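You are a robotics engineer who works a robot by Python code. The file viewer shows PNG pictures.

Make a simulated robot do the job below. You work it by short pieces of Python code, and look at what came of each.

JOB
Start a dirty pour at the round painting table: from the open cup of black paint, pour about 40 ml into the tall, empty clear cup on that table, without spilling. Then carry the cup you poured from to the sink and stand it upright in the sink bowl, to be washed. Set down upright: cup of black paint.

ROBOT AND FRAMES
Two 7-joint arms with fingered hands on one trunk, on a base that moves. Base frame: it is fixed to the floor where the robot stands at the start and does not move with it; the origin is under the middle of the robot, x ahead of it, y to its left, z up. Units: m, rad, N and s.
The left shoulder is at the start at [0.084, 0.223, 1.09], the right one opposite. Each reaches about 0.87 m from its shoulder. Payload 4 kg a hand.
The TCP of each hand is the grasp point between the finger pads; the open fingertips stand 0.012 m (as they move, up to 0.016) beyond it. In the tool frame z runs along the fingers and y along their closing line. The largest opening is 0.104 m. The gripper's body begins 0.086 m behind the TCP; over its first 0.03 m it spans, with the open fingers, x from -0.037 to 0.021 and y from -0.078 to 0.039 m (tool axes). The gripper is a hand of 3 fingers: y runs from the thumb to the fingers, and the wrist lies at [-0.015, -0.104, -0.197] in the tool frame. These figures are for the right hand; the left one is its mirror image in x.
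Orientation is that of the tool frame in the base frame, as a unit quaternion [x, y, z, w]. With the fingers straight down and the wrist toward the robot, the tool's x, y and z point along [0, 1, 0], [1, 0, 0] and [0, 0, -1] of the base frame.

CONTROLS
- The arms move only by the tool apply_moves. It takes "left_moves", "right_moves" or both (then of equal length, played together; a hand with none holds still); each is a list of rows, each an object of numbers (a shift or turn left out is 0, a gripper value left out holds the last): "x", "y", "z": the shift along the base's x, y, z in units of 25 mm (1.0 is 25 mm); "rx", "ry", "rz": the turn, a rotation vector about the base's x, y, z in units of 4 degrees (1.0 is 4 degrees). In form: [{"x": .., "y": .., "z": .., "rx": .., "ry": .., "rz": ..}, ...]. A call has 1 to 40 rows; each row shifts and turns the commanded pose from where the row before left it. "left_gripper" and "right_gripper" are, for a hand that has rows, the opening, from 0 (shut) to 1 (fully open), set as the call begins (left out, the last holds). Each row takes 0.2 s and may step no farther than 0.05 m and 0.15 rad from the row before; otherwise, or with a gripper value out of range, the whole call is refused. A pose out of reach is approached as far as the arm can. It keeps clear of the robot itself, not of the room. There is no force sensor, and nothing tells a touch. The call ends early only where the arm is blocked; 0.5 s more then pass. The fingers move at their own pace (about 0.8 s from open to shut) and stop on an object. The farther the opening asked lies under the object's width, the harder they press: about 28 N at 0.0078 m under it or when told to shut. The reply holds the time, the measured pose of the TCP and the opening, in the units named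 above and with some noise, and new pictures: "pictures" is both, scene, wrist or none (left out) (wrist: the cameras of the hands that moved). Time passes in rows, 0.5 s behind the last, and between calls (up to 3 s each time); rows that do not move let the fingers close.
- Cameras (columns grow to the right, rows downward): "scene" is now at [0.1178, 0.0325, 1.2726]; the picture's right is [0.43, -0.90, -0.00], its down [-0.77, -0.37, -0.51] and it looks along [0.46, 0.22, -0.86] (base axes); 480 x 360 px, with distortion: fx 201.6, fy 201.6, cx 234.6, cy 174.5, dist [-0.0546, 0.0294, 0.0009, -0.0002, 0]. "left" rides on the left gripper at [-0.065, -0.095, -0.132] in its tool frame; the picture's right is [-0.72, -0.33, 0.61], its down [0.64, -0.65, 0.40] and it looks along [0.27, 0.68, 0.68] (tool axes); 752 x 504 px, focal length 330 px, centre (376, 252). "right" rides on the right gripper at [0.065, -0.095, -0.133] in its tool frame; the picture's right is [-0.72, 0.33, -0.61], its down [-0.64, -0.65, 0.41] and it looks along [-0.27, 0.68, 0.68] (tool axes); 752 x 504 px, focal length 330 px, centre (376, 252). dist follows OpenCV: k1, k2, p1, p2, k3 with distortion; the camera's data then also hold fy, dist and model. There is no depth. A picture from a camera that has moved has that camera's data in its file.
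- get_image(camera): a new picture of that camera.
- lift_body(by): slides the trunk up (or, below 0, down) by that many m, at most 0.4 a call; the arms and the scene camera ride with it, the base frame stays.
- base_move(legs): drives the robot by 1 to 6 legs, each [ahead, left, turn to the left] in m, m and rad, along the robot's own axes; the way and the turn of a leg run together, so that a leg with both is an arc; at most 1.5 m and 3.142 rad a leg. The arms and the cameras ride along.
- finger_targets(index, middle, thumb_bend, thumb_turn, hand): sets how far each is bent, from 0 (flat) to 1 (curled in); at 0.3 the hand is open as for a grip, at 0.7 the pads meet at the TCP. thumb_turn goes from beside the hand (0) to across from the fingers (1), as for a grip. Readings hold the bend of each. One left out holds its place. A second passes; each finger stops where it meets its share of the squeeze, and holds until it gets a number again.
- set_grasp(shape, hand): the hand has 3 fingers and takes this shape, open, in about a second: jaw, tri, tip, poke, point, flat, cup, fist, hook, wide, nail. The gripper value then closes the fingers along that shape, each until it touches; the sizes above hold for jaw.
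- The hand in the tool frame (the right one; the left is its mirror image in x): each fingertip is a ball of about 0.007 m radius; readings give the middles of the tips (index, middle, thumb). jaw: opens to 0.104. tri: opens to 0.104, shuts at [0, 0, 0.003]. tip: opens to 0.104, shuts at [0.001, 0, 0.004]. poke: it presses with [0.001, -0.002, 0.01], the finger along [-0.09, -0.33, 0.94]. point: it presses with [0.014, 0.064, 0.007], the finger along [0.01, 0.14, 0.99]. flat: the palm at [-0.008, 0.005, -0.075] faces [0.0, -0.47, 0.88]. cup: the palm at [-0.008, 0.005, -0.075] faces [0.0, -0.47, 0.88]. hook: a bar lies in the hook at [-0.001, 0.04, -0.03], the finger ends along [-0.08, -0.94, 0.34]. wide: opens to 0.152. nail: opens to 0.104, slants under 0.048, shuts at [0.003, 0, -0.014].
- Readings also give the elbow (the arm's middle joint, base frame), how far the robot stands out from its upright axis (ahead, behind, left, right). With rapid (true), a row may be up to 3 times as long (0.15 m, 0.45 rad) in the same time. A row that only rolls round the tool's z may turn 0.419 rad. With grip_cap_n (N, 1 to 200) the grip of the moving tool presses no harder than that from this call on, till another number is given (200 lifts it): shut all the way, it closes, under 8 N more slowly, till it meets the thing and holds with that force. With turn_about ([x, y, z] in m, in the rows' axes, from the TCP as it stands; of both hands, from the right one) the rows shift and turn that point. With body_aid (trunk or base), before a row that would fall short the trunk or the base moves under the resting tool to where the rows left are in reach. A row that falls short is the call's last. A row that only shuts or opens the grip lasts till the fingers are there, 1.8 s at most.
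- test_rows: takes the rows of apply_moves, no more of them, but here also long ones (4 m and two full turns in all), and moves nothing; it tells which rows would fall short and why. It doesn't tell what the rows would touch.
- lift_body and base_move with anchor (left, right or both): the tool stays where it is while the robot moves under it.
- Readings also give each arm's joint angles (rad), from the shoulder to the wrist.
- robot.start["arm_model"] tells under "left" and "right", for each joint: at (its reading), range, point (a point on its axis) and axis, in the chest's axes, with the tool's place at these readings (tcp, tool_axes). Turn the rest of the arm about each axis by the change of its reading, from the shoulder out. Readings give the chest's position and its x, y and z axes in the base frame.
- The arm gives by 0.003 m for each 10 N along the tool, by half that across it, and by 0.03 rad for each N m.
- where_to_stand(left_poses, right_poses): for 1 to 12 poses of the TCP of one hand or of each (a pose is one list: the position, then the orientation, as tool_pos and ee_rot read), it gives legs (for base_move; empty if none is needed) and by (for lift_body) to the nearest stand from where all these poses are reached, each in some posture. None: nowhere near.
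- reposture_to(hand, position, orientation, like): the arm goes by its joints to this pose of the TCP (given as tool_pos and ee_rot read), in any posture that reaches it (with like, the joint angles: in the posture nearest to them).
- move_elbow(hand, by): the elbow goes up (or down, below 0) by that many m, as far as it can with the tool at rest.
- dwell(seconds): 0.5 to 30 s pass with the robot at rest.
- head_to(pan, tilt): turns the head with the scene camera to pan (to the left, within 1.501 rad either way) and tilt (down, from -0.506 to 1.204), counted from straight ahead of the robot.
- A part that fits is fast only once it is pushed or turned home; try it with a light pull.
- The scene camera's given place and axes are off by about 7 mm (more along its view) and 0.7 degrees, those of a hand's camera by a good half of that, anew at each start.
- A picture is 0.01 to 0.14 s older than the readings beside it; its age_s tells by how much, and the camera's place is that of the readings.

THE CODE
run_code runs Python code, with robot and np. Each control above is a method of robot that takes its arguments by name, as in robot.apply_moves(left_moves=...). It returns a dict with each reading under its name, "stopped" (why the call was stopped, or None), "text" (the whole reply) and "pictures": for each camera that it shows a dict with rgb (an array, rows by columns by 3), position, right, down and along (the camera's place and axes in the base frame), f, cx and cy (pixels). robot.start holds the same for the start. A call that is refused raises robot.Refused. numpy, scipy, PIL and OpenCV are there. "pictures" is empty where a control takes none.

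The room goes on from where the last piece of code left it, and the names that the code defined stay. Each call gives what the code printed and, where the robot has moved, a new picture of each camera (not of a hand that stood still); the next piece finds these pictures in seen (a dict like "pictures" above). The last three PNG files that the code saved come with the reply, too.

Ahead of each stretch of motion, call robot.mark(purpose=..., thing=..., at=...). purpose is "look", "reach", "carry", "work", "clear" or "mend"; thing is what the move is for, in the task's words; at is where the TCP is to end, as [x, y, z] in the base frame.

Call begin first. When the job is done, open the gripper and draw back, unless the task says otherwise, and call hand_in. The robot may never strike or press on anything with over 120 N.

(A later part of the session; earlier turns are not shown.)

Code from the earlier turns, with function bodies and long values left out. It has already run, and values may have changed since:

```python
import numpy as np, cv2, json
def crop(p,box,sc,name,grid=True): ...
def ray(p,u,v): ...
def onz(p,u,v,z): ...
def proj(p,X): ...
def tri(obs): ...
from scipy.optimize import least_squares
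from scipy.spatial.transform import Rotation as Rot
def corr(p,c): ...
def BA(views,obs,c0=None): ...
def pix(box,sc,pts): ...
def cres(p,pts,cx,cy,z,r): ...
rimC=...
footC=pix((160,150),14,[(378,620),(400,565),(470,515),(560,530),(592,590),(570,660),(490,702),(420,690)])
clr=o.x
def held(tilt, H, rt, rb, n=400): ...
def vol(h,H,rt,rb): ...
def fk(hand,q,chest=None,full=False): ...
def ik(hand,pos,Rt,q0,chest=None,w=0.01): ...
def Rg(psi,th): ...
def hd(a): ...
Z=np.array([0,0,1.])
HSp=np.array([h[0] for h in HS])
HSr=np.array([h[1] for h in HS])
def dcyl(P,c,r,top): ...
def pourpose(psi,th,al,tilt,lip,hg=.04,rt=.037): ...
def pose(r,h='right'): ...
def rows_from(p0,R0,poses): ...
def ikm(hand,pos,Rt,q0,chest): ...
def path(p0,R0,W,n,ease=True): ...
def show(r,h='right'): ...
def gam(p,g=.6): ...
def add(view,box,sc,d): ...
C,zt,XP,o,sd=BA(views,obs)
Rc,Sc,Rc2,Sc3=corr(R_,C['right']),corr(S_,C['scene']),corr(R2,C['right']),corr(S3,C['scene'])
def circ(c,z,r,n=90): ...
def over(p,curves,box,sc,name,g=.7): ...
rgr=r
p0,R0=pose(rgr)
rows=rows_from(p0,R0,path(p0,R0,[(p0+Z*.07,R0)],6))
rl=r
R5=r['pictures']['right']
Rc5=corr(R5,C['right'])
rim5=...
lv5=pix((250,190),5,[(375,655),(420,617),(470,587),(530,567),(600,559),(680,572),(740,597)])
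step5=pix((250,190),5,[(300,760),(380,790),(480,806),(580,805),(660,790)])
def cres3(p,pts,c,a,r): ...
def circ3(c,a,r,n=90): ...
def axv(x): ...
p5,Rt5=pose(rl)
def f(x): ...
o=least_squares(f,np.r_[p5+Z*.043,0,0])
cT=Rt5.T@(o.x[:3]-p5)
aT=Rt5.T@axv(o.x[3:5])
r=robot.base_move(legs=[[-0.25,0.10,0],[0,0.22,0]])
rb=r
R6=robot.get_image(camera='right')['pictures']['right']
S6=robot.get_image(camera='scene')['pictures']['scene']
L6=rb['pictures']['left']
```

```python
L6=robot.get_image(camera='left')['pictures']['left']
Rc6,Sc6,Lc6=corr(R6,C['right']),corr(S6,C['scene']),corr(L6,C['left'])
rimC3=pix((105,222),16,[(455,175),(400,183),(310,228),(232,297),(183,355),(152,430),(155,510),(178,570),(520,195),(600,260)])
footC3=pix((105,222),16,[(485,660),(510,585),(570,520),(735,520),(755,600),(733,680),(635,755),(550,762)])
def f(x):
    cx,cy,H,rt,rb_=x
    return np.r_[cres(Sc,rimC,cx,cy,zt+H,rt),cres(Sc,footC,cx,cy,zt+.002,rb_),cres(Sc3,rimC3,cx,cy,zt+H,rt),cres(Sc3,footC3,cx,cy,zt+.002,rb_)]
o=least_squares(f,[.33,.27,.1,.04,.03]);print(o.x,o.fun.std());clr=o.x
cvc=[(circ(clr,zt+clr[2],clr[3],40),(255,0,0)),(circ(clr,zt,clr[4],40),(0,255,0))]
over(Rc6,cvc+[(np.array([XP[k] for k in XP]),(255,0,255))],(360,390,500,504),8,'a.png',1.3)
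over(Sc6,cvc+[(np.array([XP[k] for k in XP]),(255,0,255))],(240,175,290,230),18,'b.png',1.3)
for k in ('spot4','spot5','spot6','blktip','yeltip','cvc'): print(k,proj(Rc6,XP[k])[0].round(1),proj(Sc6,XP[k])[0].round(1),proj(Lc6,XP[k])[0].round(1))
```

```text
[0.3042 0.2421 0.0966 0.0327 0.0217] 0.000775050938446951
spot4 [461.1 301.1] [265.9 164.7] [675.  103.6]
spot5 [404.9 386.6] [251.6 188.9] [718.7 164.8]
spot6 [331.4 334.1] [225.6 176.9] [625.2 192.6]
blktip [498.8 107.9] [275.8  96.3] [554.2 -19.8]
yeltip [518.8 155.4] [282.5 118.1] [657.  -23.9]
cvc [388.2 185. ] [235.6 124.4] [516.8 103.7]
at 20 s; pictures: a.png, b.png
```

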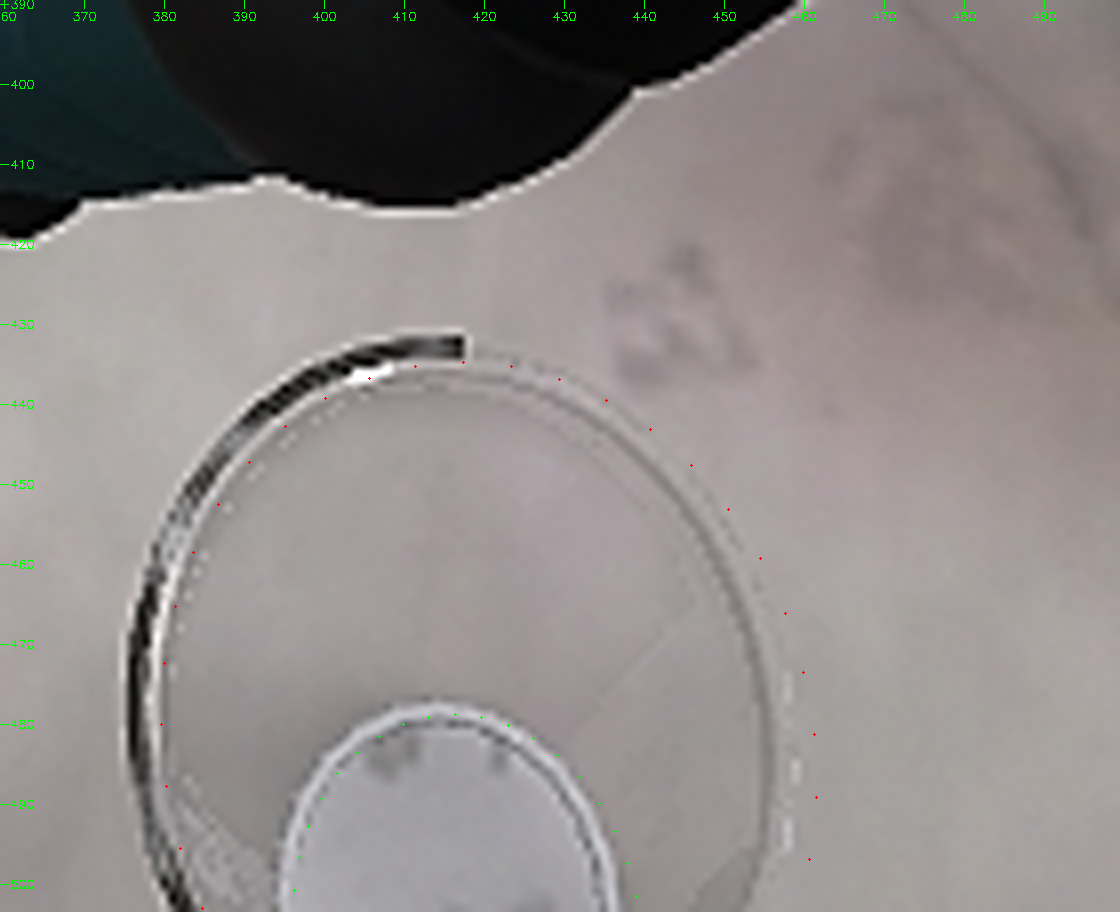

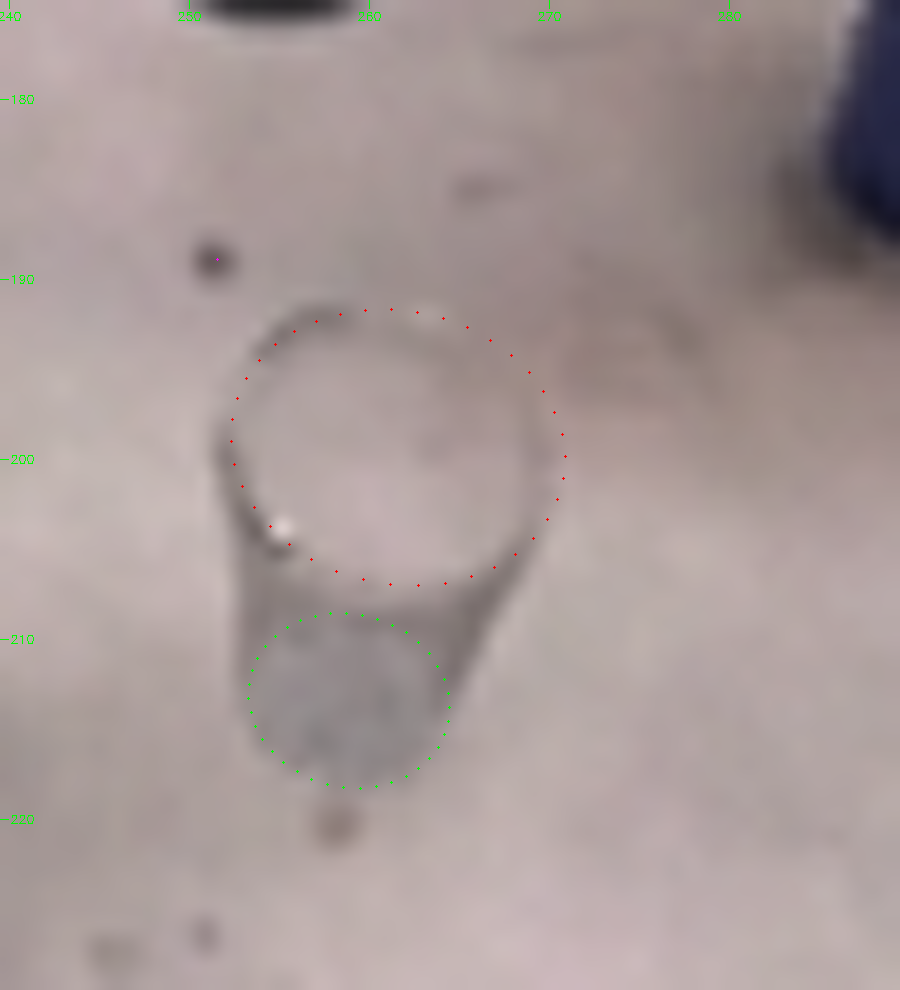

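```python
rimC6=pix((360,390),8,[(455,346),(400,349),(330,373),(260,420),(205,485),(165,560),(142,640),(135,720),(143,800),(165,870),(180,902),(787,690),(796,770),(788,835),(560,378),(680,460)])
footC6=pix((360,390),8,[(440,705),(380,717),(325,757),(292,820),(281,885),(510,722),(570,770),(605,835),(617,890)])
def f(x):
    cx,cy,H,rt,rb_=x
    return np.r_[.3*np.array(cres(Sc,rimC,cx,cy,zt+H,rt)),.3*np.array(cres(Sc,footC,cx,cy,zt+.002,rb_)),.3*np.array(cres(Sc3,rimC3,cx,cy,zt+H,rt)),.3*np.array(cres(Sc3,footC3,cx,cy,zt+.002,rb_)),cres(Rc6,rimC6,cx,cy,zt+H,rt),cres(Rc6,footC6,cx,cy,zt+.002,rb_)]
o=least_squares(f,[.33,.27,.1,.04,.03]);print(o.x,o.fun.std());clr=o.x
# camera in tool frame
def camT(p,r):
    pp,Rm=pose(r);return dict(position=Rm.T@(p['position']-pp),right=Rm.T@p['right'],down=Rm.T@p['down'],along=Rm.T@p['along'])
CT=camT(Rc5,rl)
def camat(pp,Rm):
    q={k:Rm@v for k,v in CT.items()};q['position']=q['position']+pp;q.update(f=330.2,cx=376.,cy=252.);return q
# cup frame in tool: columns forward,left,axis
fT=np.array([0,0,1.])-aT*aT[2];fT/=np.linalg.norm(fT);BT=np.array([fT,np.cross(aT,fT),aT]).T
def pp2(psi,al,tilt,lip,rt=.0365):
    D=hd(psi+al);Rt=Rot.from_rotvec(np.cross(Z,D)*np.radians(tilt)).as_matrix()
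    Rtool=Rt@np.array([hd(psi),hd(psi+90),Z]).T@BT.T
    return lip-Rt@(D*rt)-Rtool@cT,Rtool
PSI,AL=90,-45;D=hd(PSI+AL)
top=np.array([clr[0],clr[1],zt+clr[2]])
def cupwall(p,Rm):
    c=p+Rm@cT;a=Rm@aT;return np.vstack([circ3(c-a*h,a,.0372-h*.125,36) for h in np.linspace(0,.1,21)])
p0,R0=pose(rb);ch=np.array(rb['chest position']);q=np.array(rb['right_joint angles'])
print('lip now',p0+R0@cT+D*.0365)
sched=[(15,.125,-.012),(30,.09,-.012),(45,.052,-.010),(56,.03,-.007),(62,.024,-.005),(70,.021,-.004),(76,.021,-.004)]
W=[pp2(PSI,AL,t,top+Z*h+D*d) for t,h,d in sched]
for (t,h,d),(p,Rm) in zip(sched,W):
    q,e=ikm('right',p,Rm,q,ch);P=p+HSp@Rm.T
    print(t,p.round(3),q.round(2),round(e,3),'hand clr',(dcyl(P,clr,.034,top[2])-HSr).min().round(3),'cup clr',dcyl(cupwall(p,Rm),clr,.034,top[2]).min().round(3))
print(robot.test_rows(right_moves=rows_from(p0,R0,W))['text'])
cam=camat(*W[-2]);cam['rgb']=R6['rgb']
over(cam,[(circ(clr,top[2],clr[3]),(255,0,0)),(circ(clr,zt,clr[4]),(0,255,0)),(circ(clr,zt+.026,.0245),(255,255,0)),(circ3(W[-2][0]+W[-2][1]@cT,W[-2][1]@aT,.0372),(0,255,255))],(200,50,560,400),3,'a.png')
```

```text
[0.3053 0.2442 0.0934 0.0334 0.0213] 0.0003947809693912446
lip now [0.351  0.3048 1.0702]
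15 [0.269 0.202 0.935] [ 0.67  1.14 -0.91  2.06 -2.15  0.85 -1.8 ] 0.0 hand clr 0.067 cup clr 0.035
30 [0.264 0.197 0.912] [ 0.81  1.05 -0.99  1.97 -2.05  1.11 -1.84] 0.0 hand clr 0.044 cup clr 0.036
45 [0.263 0.195 0.888] [ 0.93  0.91 -1.09  1.79 -1.98  1.35 -1.87] 0.0 hand clr 0.017 cup clr 0.026
56 [0.264 0.197 0.877] [ 1.01  0.79 -1.15  1.63 -1.92  1.5  -1.9 ] 0.0 hand clr 0.009 cup clr 0.014
62 [0.266 0.199 0.876] [ 1.06  0.72 -1.18  1.52 -1.89  1.59 -1.92] 0.0 hand clr 0.008 cup clr 0.011
70 [0.268 0.201 0.881] [ 1.16  0.64 -1.28  1.38 -1.8   1.67 -1.95] 0.0 hand clr 0.01 cup clr 0.013
76 [0.27  0.202 0.886] [ 1.27  0.59 -1.43  1.26 -1.67  1.68 -1.97] 0.0 hand clr 0.013 cup clr 0.017
every row is in reach
right fingertips at the last pose, as now bent (base frame): [[0.291, 0.191, 0.857], [0.287, 0.176, 0.863], [0.246, 0.213, 0.909]]
at 20 s; pictures: scene, a.png
```

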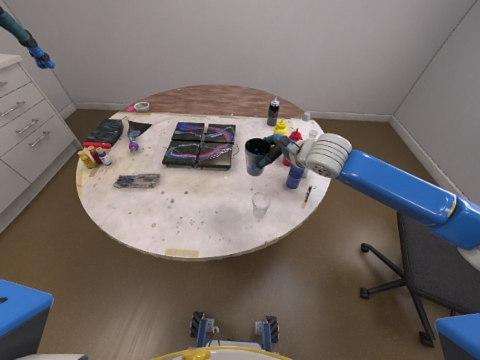

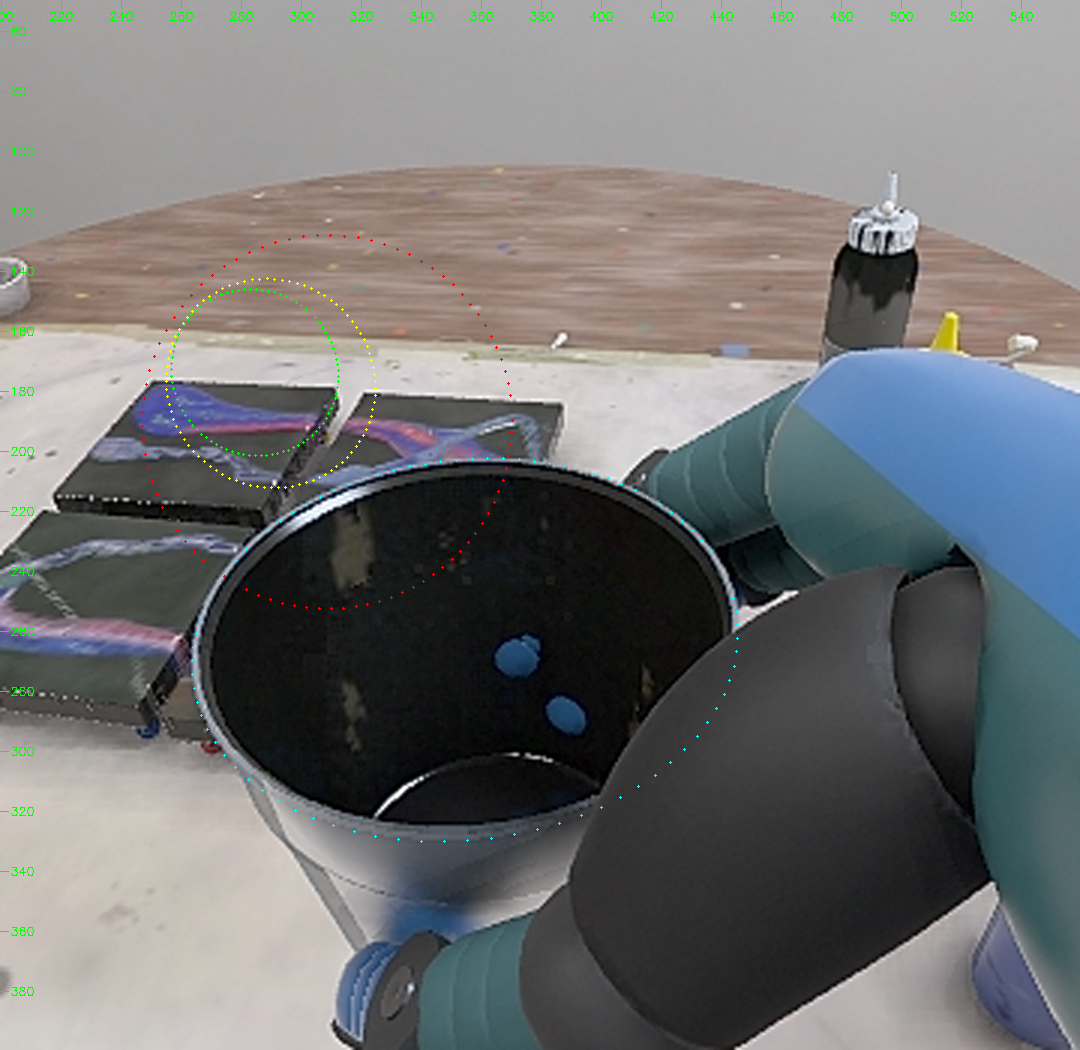

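```python
top=np.array([clr[0],clr[1],zt+.096])
sched=[(15,.135,-.002),(32,.088,-.008),(52,.042,-.007)]
W=[pp2(PSI,AL,t,top+Z*h+D*d) for t,h,d in sched]
p0,R0=pose(rb)
PP=path(p0,R0,W,18)
print([round(float(dcyl(cupwall(p,Rm),clr,.034,top[2]).min()),3) for p,Rm in PP])
print([round(float((dcyl(p+HSp@Rm.T,clr,.034,top[2])-HSr).min()),3) for p,Rm in PP])
robot.mark(purpose="carry",thing="cup of black paint",at=list(map(float,W[-1][0])))
r=robot.apply_moves(right_moves=rows_from(p0,R0,PP),pictures='both');show(r);print(W[-1][0],Rot.from_matrix(W[-1][1]).as_quat())
r52=r;R7=robot.get_image(camera='right')['pictures']['right'];Rc7=corr(R7,C['right'])
def state(r):
    p,Rm=pose(r);c=p+Rm@cT;a=Rm@aT;dn=-(Z-a*a[2]);dn/=np.linalg.norm(dn);lip=c+dn*.0365
    print('tilt',np.degrees(np.arccos(a[2])).round(2),'lip-top',lip-top);return c,a
c,a=state(r)
over(Rc7,[(circ(clr,zt+clr[2],clr[3]),(255,0,0)),(circ(clr,zt,clr[4]),(0,255,0)),(circ3(c,a,.0372),(0,255,255))],(220,130,460,350),5,'a.png',.8)
```

```text
[0.117, 0.108, 0.096, 0.082, 0.068, 0.055, 0.043, 0.035, 0.033, 0.034, 0.035, 0.033, 0.032, 0.029, 0.027, 0.025, 0.023, 0.022]
[0.155, 0.144, 0.131, 0.117, 0.103, 0.089, 0.076, 0.066, 0.057, 0.049, 0.043, 0.035, 0.028, 0.023, 0.018, 0.016, 0.014, 0.013]
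stopped None t 24.0 pos [0.2649, 0.1945, 0.8869] rot [0.753, 0.591, -0.172, -0.233] gap 0.0549 q [1.019, 0.857, -1.15, 1.705, -1.915, 1.436, -1.873] elbow [0.0882, -0.0866, 1.1515] base [-0.2465, 0.3177, -0.004] chest [-0.2463, 0.3192, 1.231]
[0.2643 0.1971 0.8874] [ 0.7522  0.591  -0.1746 -0.2332]
tilt 51.72 lip-top [-0.0043 -0.0076  0.0418]
at 24 s; pictures: scene, right, a.png
```

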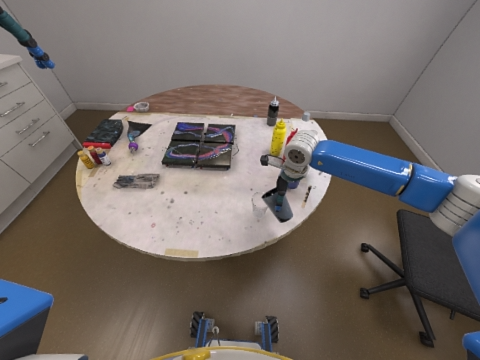

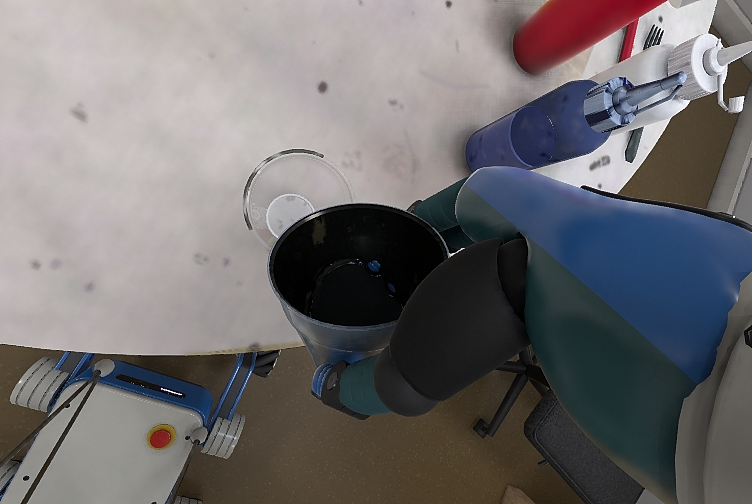

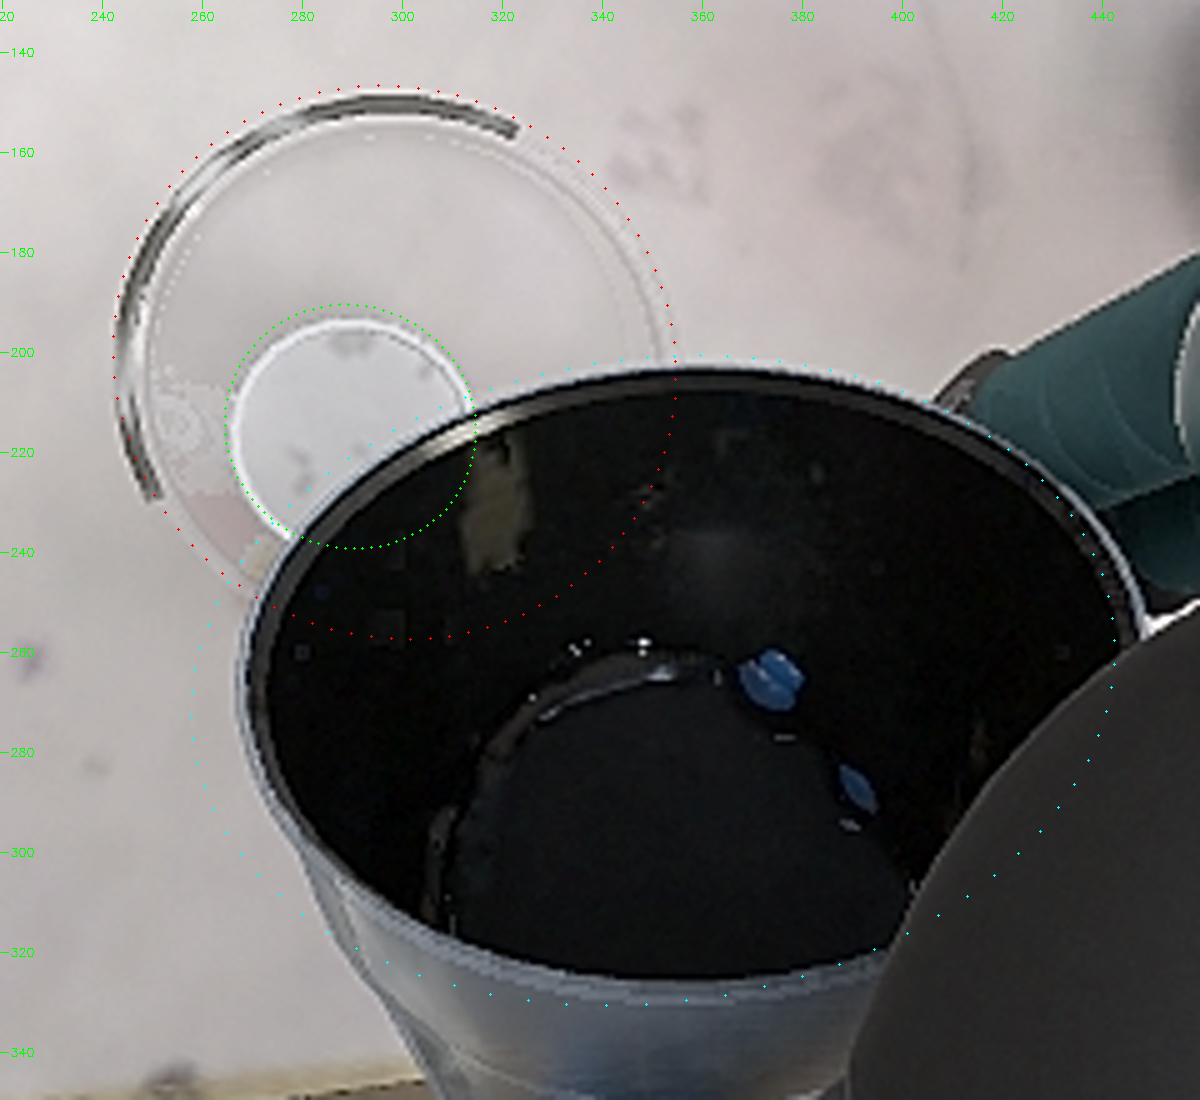

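```python
from scipy.ndimage import map_coordinates, gaussian_filter
def gray(p): return p['rgb'].astype(float).mean(2)
def edgefit(p,curve,sel=None,w=6,sign=1,cen=None):
    # look along the normal for the strongest dark->bright (sign=1) step going outward
    uv=proj(p,curve);g=gaussian_filter(gray(p),.5);cen=uv.mean(0);out=[]
    for i in range(len(uv)-1):
        if sel is not None and not sel(*uv[i]): continue
        t=uv[(i+1)]-uv[i-1 if i else -2];n=np.array([t[1],-t[0]]);n/=np.linalg.norm(n)
        if n@(uv[i]-cen)<0:n=-n
        ss=np.arange(-w,w+.01,.1);pr=map_coordinates(g,[uv[i,1]+ss*n[1],uv[i,0]+ss*n[0]],order=3,mode='nearest')
        d=np.gradient(pr)*sign;out.append(tuple(uv[i]+n*ss[d.argmax()]))
    return out
B=(220,130)
rim7=pix(B,5,[(700,366),(600,376),(500,404),(400,453),(310,522),(255,600),(235,690),(250,780),(290,845),(830,374),(940,408),(1050,475),(1125,560),(1145,610),(450,968),(560,997),(680,1006),(790,996),(860,975)])
crop(gam(R7,.8),(250,280,420,410),6,'b.png')
rimC7=pix(B,5,[(515,129),(450,109),(385,103),(320,112),(225,160),(168,220),(138,280),(125,335),(129,430),(150,495)])
inC7=pix(B,5,[(600,225),(635,280),(657,350),(560,183),(145,380),(150,430)])
footC7=pix(B,5,[(350,321),(290,338),(250,375),(233,430),(242,485),(285,535),(410,333),(450,365),(472,405)])
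def f(x):
    cx,cy,H,rt,rb_,dx,dy,ri=x
    return np.r_[.3*np.array(cres(Sc,rimC,cx+dx,cy+dy,zt+H,rt)),.3*np.array(cres(Sc,footC,cx+dx,cy+dy,zt+.002,rb_)),.3*np.array(cres(Sc3,rimC3,cx+dx,cy+dy,zt+H,rt)),.3*np.array(cres(Sc3,footC3,cx+dx,cy+dy,zt+.002,rb_)),cres(Rc7,rimC7,cx,cy,zt+H,rt),cres(Rc7,footC7,cx,cy,zt+.002,rb_),cres(Rc7,inC7,cx,cy,zt+H,ri)]
o=least_squares(f,[.305,.244,.1,.033,.02,0,0,.03]);print(o.x,o.fun.std());clr7=o.x
for k in ('spot4','spot5','spot3'): print(k,proj(Rc7,XP[k])[0].round(1))
p7,Rt7=pose(r52)
def f(x):
    c=p7+Rt7@x[:3];a=aT+np.array([x[3],x[4],0]);a=Rt7@a/np.linalg.norm(a)
    return cres3(Rc7,rim7,c,a,.0372)
o=least_squares(f,np.r_[cT,0,0]);a2=aT+np.r_[o.x[3:],0];a2/=np.linalg.norm(a2);print(o.x[:3],a2,'was',cT,aT,o.fun.std(),np.degrees(np.arccos(a2@aT)),'tilt',np.degrees(np.arccos((Rt7@a2)[2])))
print('pivot check',o.x[:3]-a2*.047,cT-aT*.047)
crop(R7,(300,70,340,105),20,'a.png')
```

```text
[ 0.3034  0.2426  0.0961  0.033   0.0209  0.0008 -0.0004  0.0303] 0.00025333482734409815
spot4 [449.4   1.9]
spot5 [322.9  85.4]
spot3 [600.7 184.8]
[ 0.0277 -0.0036 -0.0324] [ 0.6661  0.0172 -0.7456] was [ 0.0307 -0.0051 -0.0313] [ 0.6828 -0.0004 -0.7306] 0.000176099651899751 1.6299449768435652 tilt 51.541793942768194
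pivot check [-0.0036 -0.0044  0.0026] [-0.0014 -0.0051  0.003 ]
at 24 s; pictures: b.png, a.png
```

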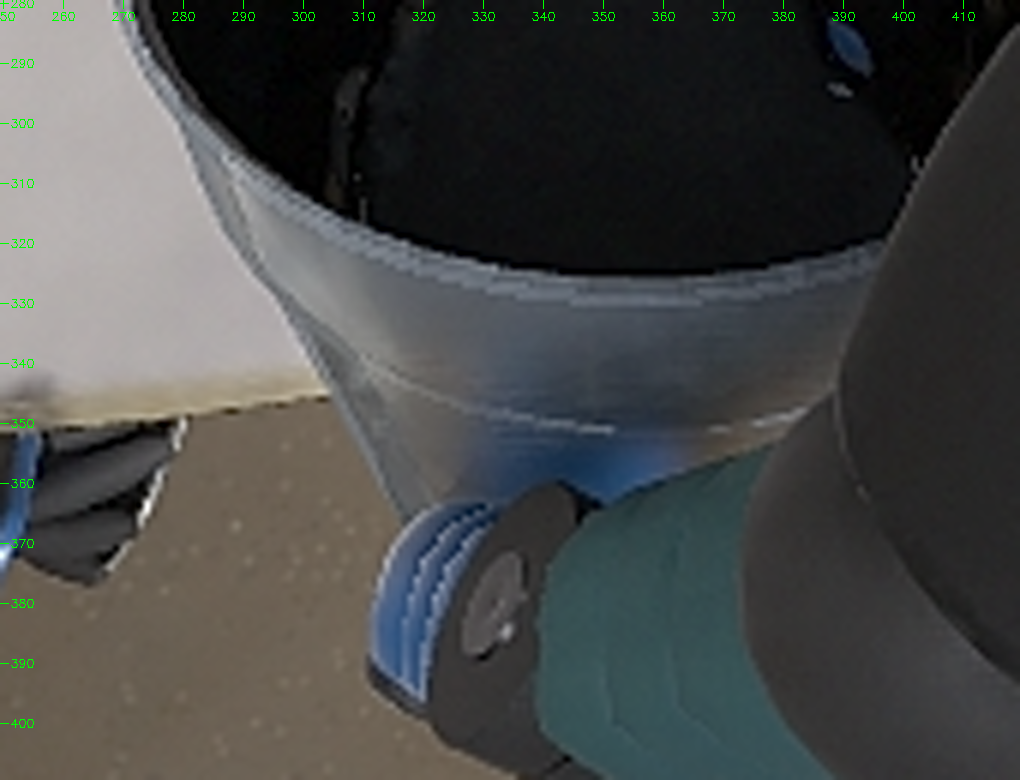

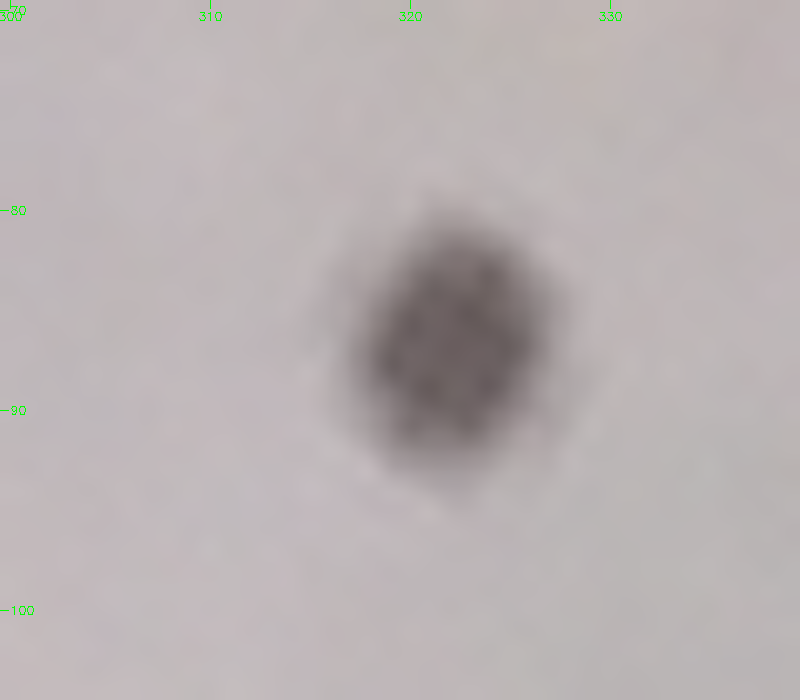

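```python
cT=o.x[:3].copy();aT=a2.copy()
fT=np.array([0,0,1.])-aT*aT[2];fT/=np.linalg.norm(fT);BT=np.array([fT,np.cross(aT,fT),aT]).T
top=np.array([clr7[0],clr7[1],zt+clr7[2]])
HI,RT,RB=.098,.035,.0238
def volz(tilt,dz,n=400):
    t=np.radians(tilt);h=(np.arange(n)+.5)/n*HI;r=RB+(RT-RB)*h/HI
    x0=RT-((HI-h)*np.cos(t)+dz)/np.sin(t);c=np.clip(x0/r,-1,1)
    return (r*r*(np.arccos(c)-c*np.sqrt(1-c*c))).sum()*HI/n*1e6
from scipy.optimize import brentq
def outline(c,a,V):
    tilt=np.degrees(np.arccos(a[2]));dz=brentq(lambda d:volz(tilt,d)-V,-.08,.03)
    dn=-(Z-a*a[2]);dn/=np.linalg.norm(dn);e=np.cross(a,dn);zs=(c+dn*RT)[2]+dz;out=[]
    for t in np.linspace(-np.pi,np.pi,120):
        u=np.cos(t)*dn+np.sin(t)*e;A=c+u*RT;B_=c-a*HI+u*RB;k=(zs-A[2])/(B_[2]-A[2])
        if 0<=k<=1: out.append(A+k*(B_-A))
    return np.array(out)
c,a=state(r52)
over(Rc7,[(outline(c,a,V),col) for V,col in ((55,(255,0,0)),(65,(0,255,0)),(75,(255,255,0)))],(280,220,420,340),8,'a.png',.5)
print(vol(.031,HI,RT,RB),[(t,round(volz(t,0),1)) for t in range(60,80)])
print([(h,round(vol(h,.094,.0303,.020),1),round(vol(h,.094,.0303,.021),1)) for h in (.01,.015,.02,.025,.028,.03)])
```

```text
tilt 51.54 lip-top [-0.0007 -0.0098  0.0418]
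63.78457972619225 [(60, np.float64(91.7)), (61, np.float64(86.5)), (62, np.float64(81.2)), (63, np.float64(75.9)), (64, np.float64(70.7)), (65, np.float64(65.6)), (66, np.float64(60.5)), (67, np.float64(55.6)), (68, np.float64(50.8)), (69, np.float64(46.1)), (70, np.float64(41.5)), (71, np.float64(37.1)), (72, np.float64(32.8)), (73, np.float64(28.7)), (74, np.float64(24.7)), (75, np.float64(21.0)), (76, np.float64(17.4)), (77, np.float64(14.1)), (78, np.float64(11.0)), (79, np.float64(8.2))]
[(0.01, 13.3, 14.5), (0.015, 20.4, 22.3), (0.02, 28.0, 30.4), (0.025, 35.9, 38.9), (0.028, 40.9, 44.1), (0.03, 44.2, 47.7)]
at 24 s; pictures: a.png
```

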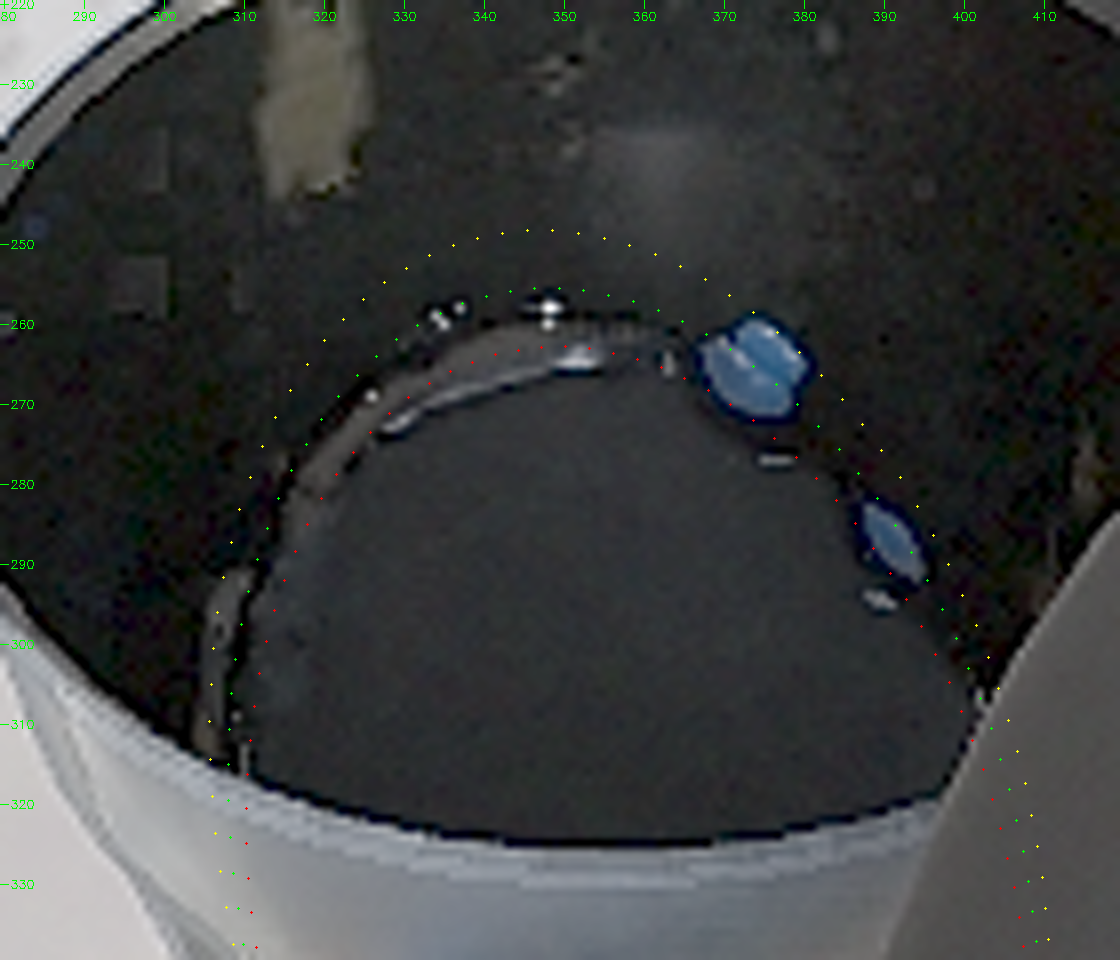

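```python
def lippose(t):
    h=np.interp(t,[0,15,32,52,62,68,80],[.17,.135,.088,.042,.029,.025,.022]);d=np.interp(t,[15,32,52,62,80],[-.002,-.008,-.007,-.004,-.003])
    return pp2(PSI,AL,t,top+Z*h+D*d)
ts=[53.5,56.5,59.5,62,64,65.5,66.7,67.7,68.6,69.4,70]
PP=[lippose(t) for t in ts]
print([round(float(dcyl(cupwall(p,Rm),top,.034,top[2]).min()),3) for p,Rm in PP])
print([round(float((dcyl(p+HSp@Rm.T,top,.034,top[2])-HSr).min()),3) for p,Rm in PP])
p0,R0=pose(r52)
rows=rows_from(p0,R0,PP);print(robot.test_rows(right_moves=rows+rows_from(*PP[-1],[lippose(80)]))['text'])
robot.mark(purpose="work",thing="pour black paint into the clear cup",at=list(map(float,PP[-1][0])))
r=robot.apply_moves(right_moves=rows,pictures='both');show(r);r70=r
def view(r,p,name='a.png'):
    pc=corr(p,C['right']);c,a=state(r)
    over(pc,[(circ(top,top[2],.033,40),(255,0,0)),(circ(top,zt+.002,.021,30),(0,255,0)),(circ3(c,a,.0372,40),(0,255,255))],(220,100,460,340),5,name,.8);return pc
Rc8=view(r,r['pictures']['right'])
```

```text
[0.021, 0.019, 0.017, 0.016, 0.016, 0.016, 0.016, 0.016, 0.016, 0.016, 0.016]
[0.01, 0.008, 0.007, 0.006, 0.007, 0.007, 0.007, 0.007, 0.008, 0.008, 0.008]
every row is in reach
right fingertips at the last pose, as now bent (base frame): [[0.288, 0.196, 0.863], [0.284, 0.181, 0.871], [0.246, 0.219, 0.917]]
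stopped None t 29.1 pos [0.2662, 0.2037, 0.8879] rot [0.739, 0.549, -0.328, -0.212] gap 0.0552 q [1.157, 0.641, -1.248, 1.396, -1.805, 1.696, -1.969] elbow [0.1287, -0.0153, 1.1576] base [-0.2465, 0.3177, -0.004] chest [-0.2461, 0.3197, 1.231]
tilt 70.2 lip-top [-0.0025 -0.0012  0.0256]
at 29 s; pictures: scene, right, a.png
```

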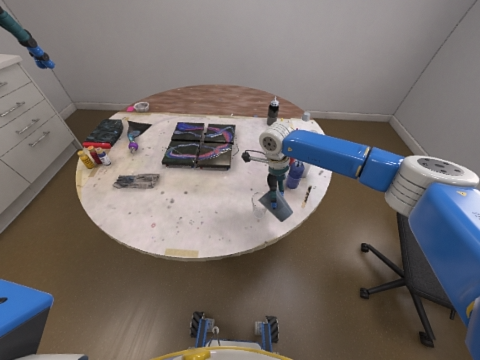

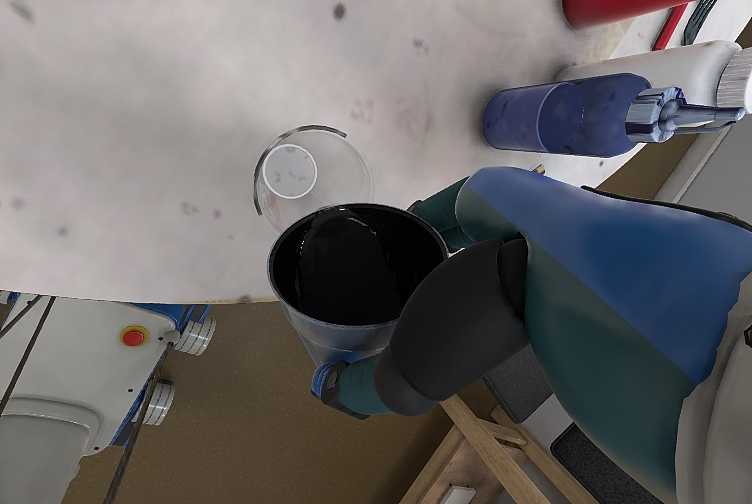

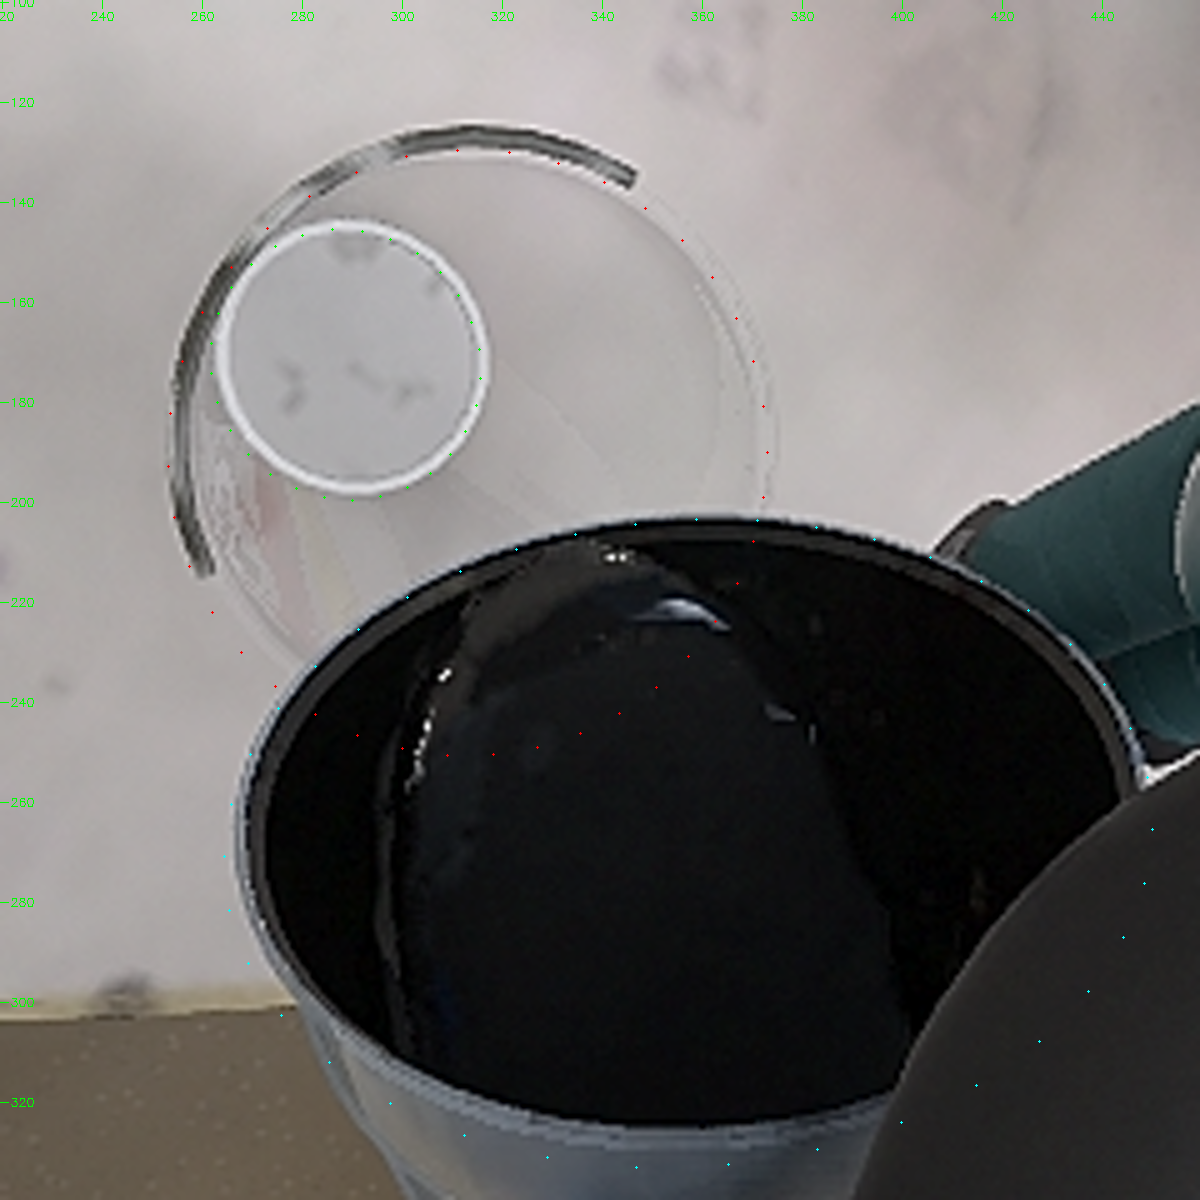

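```python
g=robot.get_image(camera='right');print(g['text']);Rc9=view(r70,g['pictures']['right'])
```

```text
taken
tilt 70.2 lip-top [-0.0025 -0.0012  0.0256]
at 32 s; pictures: a.png
```

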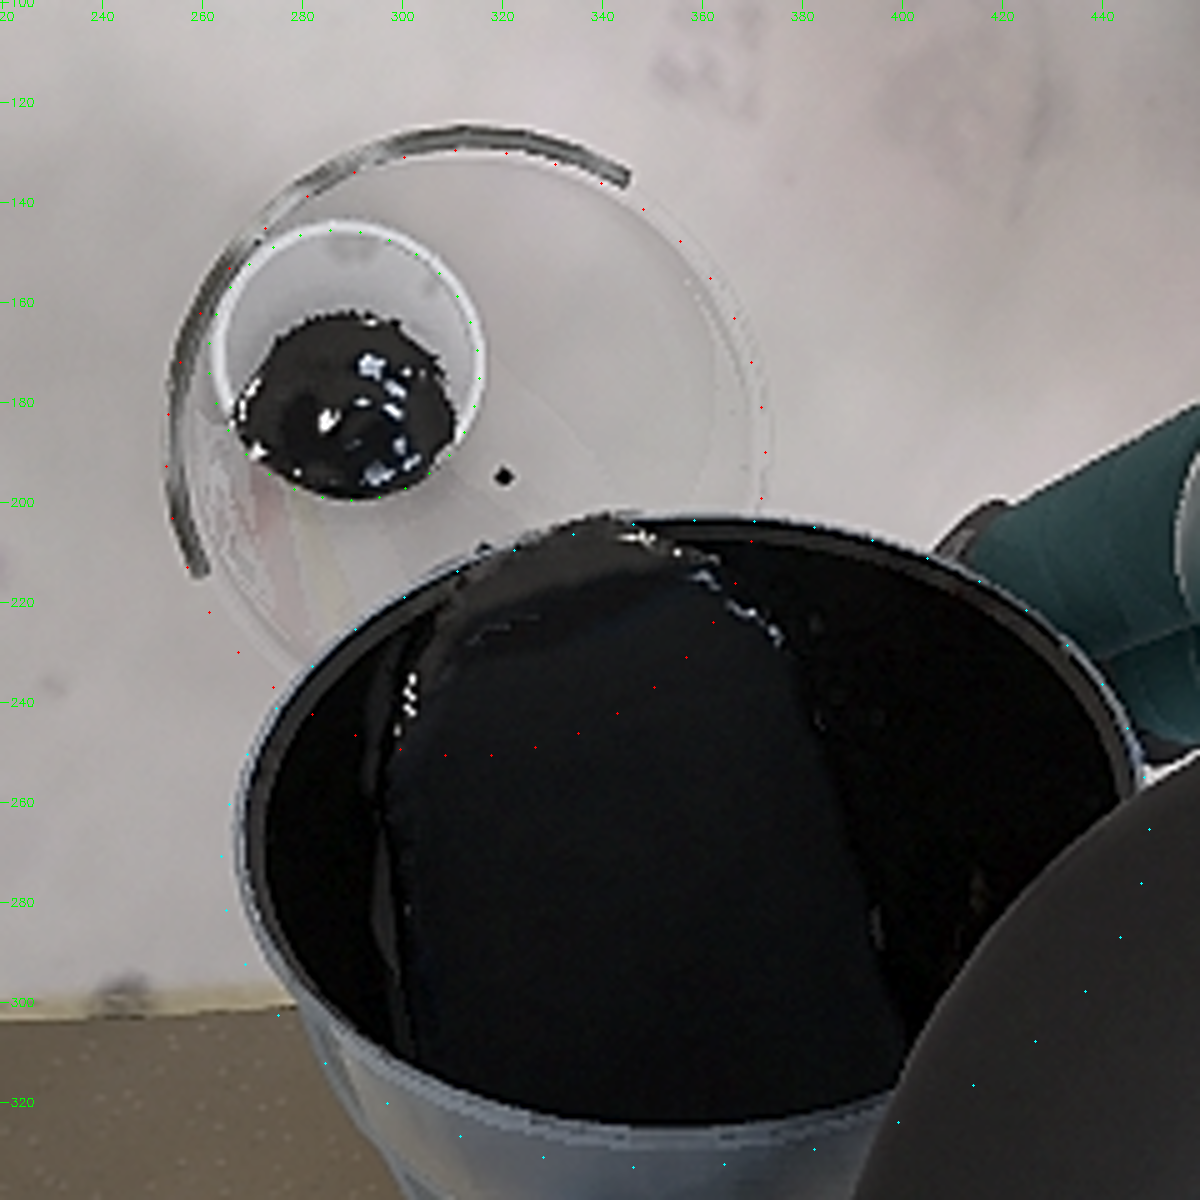

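```python
land=onz(Rc9,288,184,zt+.004);cen=onz(Rc9,289.3,171,zt+.002);print(land-cen)
def lippose(t):
    h=np.interp(t,[0,15,32,52,62,70,76,85],[.17,.135,.088,.046,.033,.027,.026,.022]);d=np.interp(t,[15,32,52,62,70,76],[-.002,-.006,-.004,-.002,0,.002])
    return pp2(PSI,AL,t,top+Z*h+D*d)
PP=[lippose(t) for t in (70.8,72,73.3,74.5,75.4,76)]
print([round(float(dcyl(cupwall(p,Rm),top,.034,top[2]).min()),3) for p,Rm in PP])
print([round(float((dcyl(p+HSp@Rm.T,top,.034,top[2])-HSr).min()),3) for p,Rm in PP])
p0,R0=pose(r70)
robot.mark(purpose="work",thing="pour black paint into the clear cup",at=list(map(float,PP[-1][0])))
r=robot.apply_moves(right_moves=rows_from(p0,R0,PP),pictures='both');show(r);r76=r
Rc10=view(r,r['pictures']['right'])
crop(r['pictures']['scene'],(240,175,300,230),16,'b.png')
```

```text
[-0.0093 -0.0038  0.002 ]
[0.018, 0.019, 0.02, 0.02, 0.021, 0.021]
[0.008, 0.008, 0.008, 0.009, 0.009, 0.009]
stopped None t 34.1 pos [0.2728, 0.2063, 0.8912] rot [0.732, 0.531, -0.375, -0.204] gap 0.0552 q [1.203, 0.557, -1.279, 1.255, -1.78, 1.775, -2.019] elbow [0.1429, 0.0156, 1.16] base [-0.2465, 0.3177, -0.004] chest [-0.245, 0.3201, 1.2314]
tilt 76.08 lip-top [0.0025 0.0002 0.0237]
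at 34 s; pictures: scene, right, a.png, b.png
```

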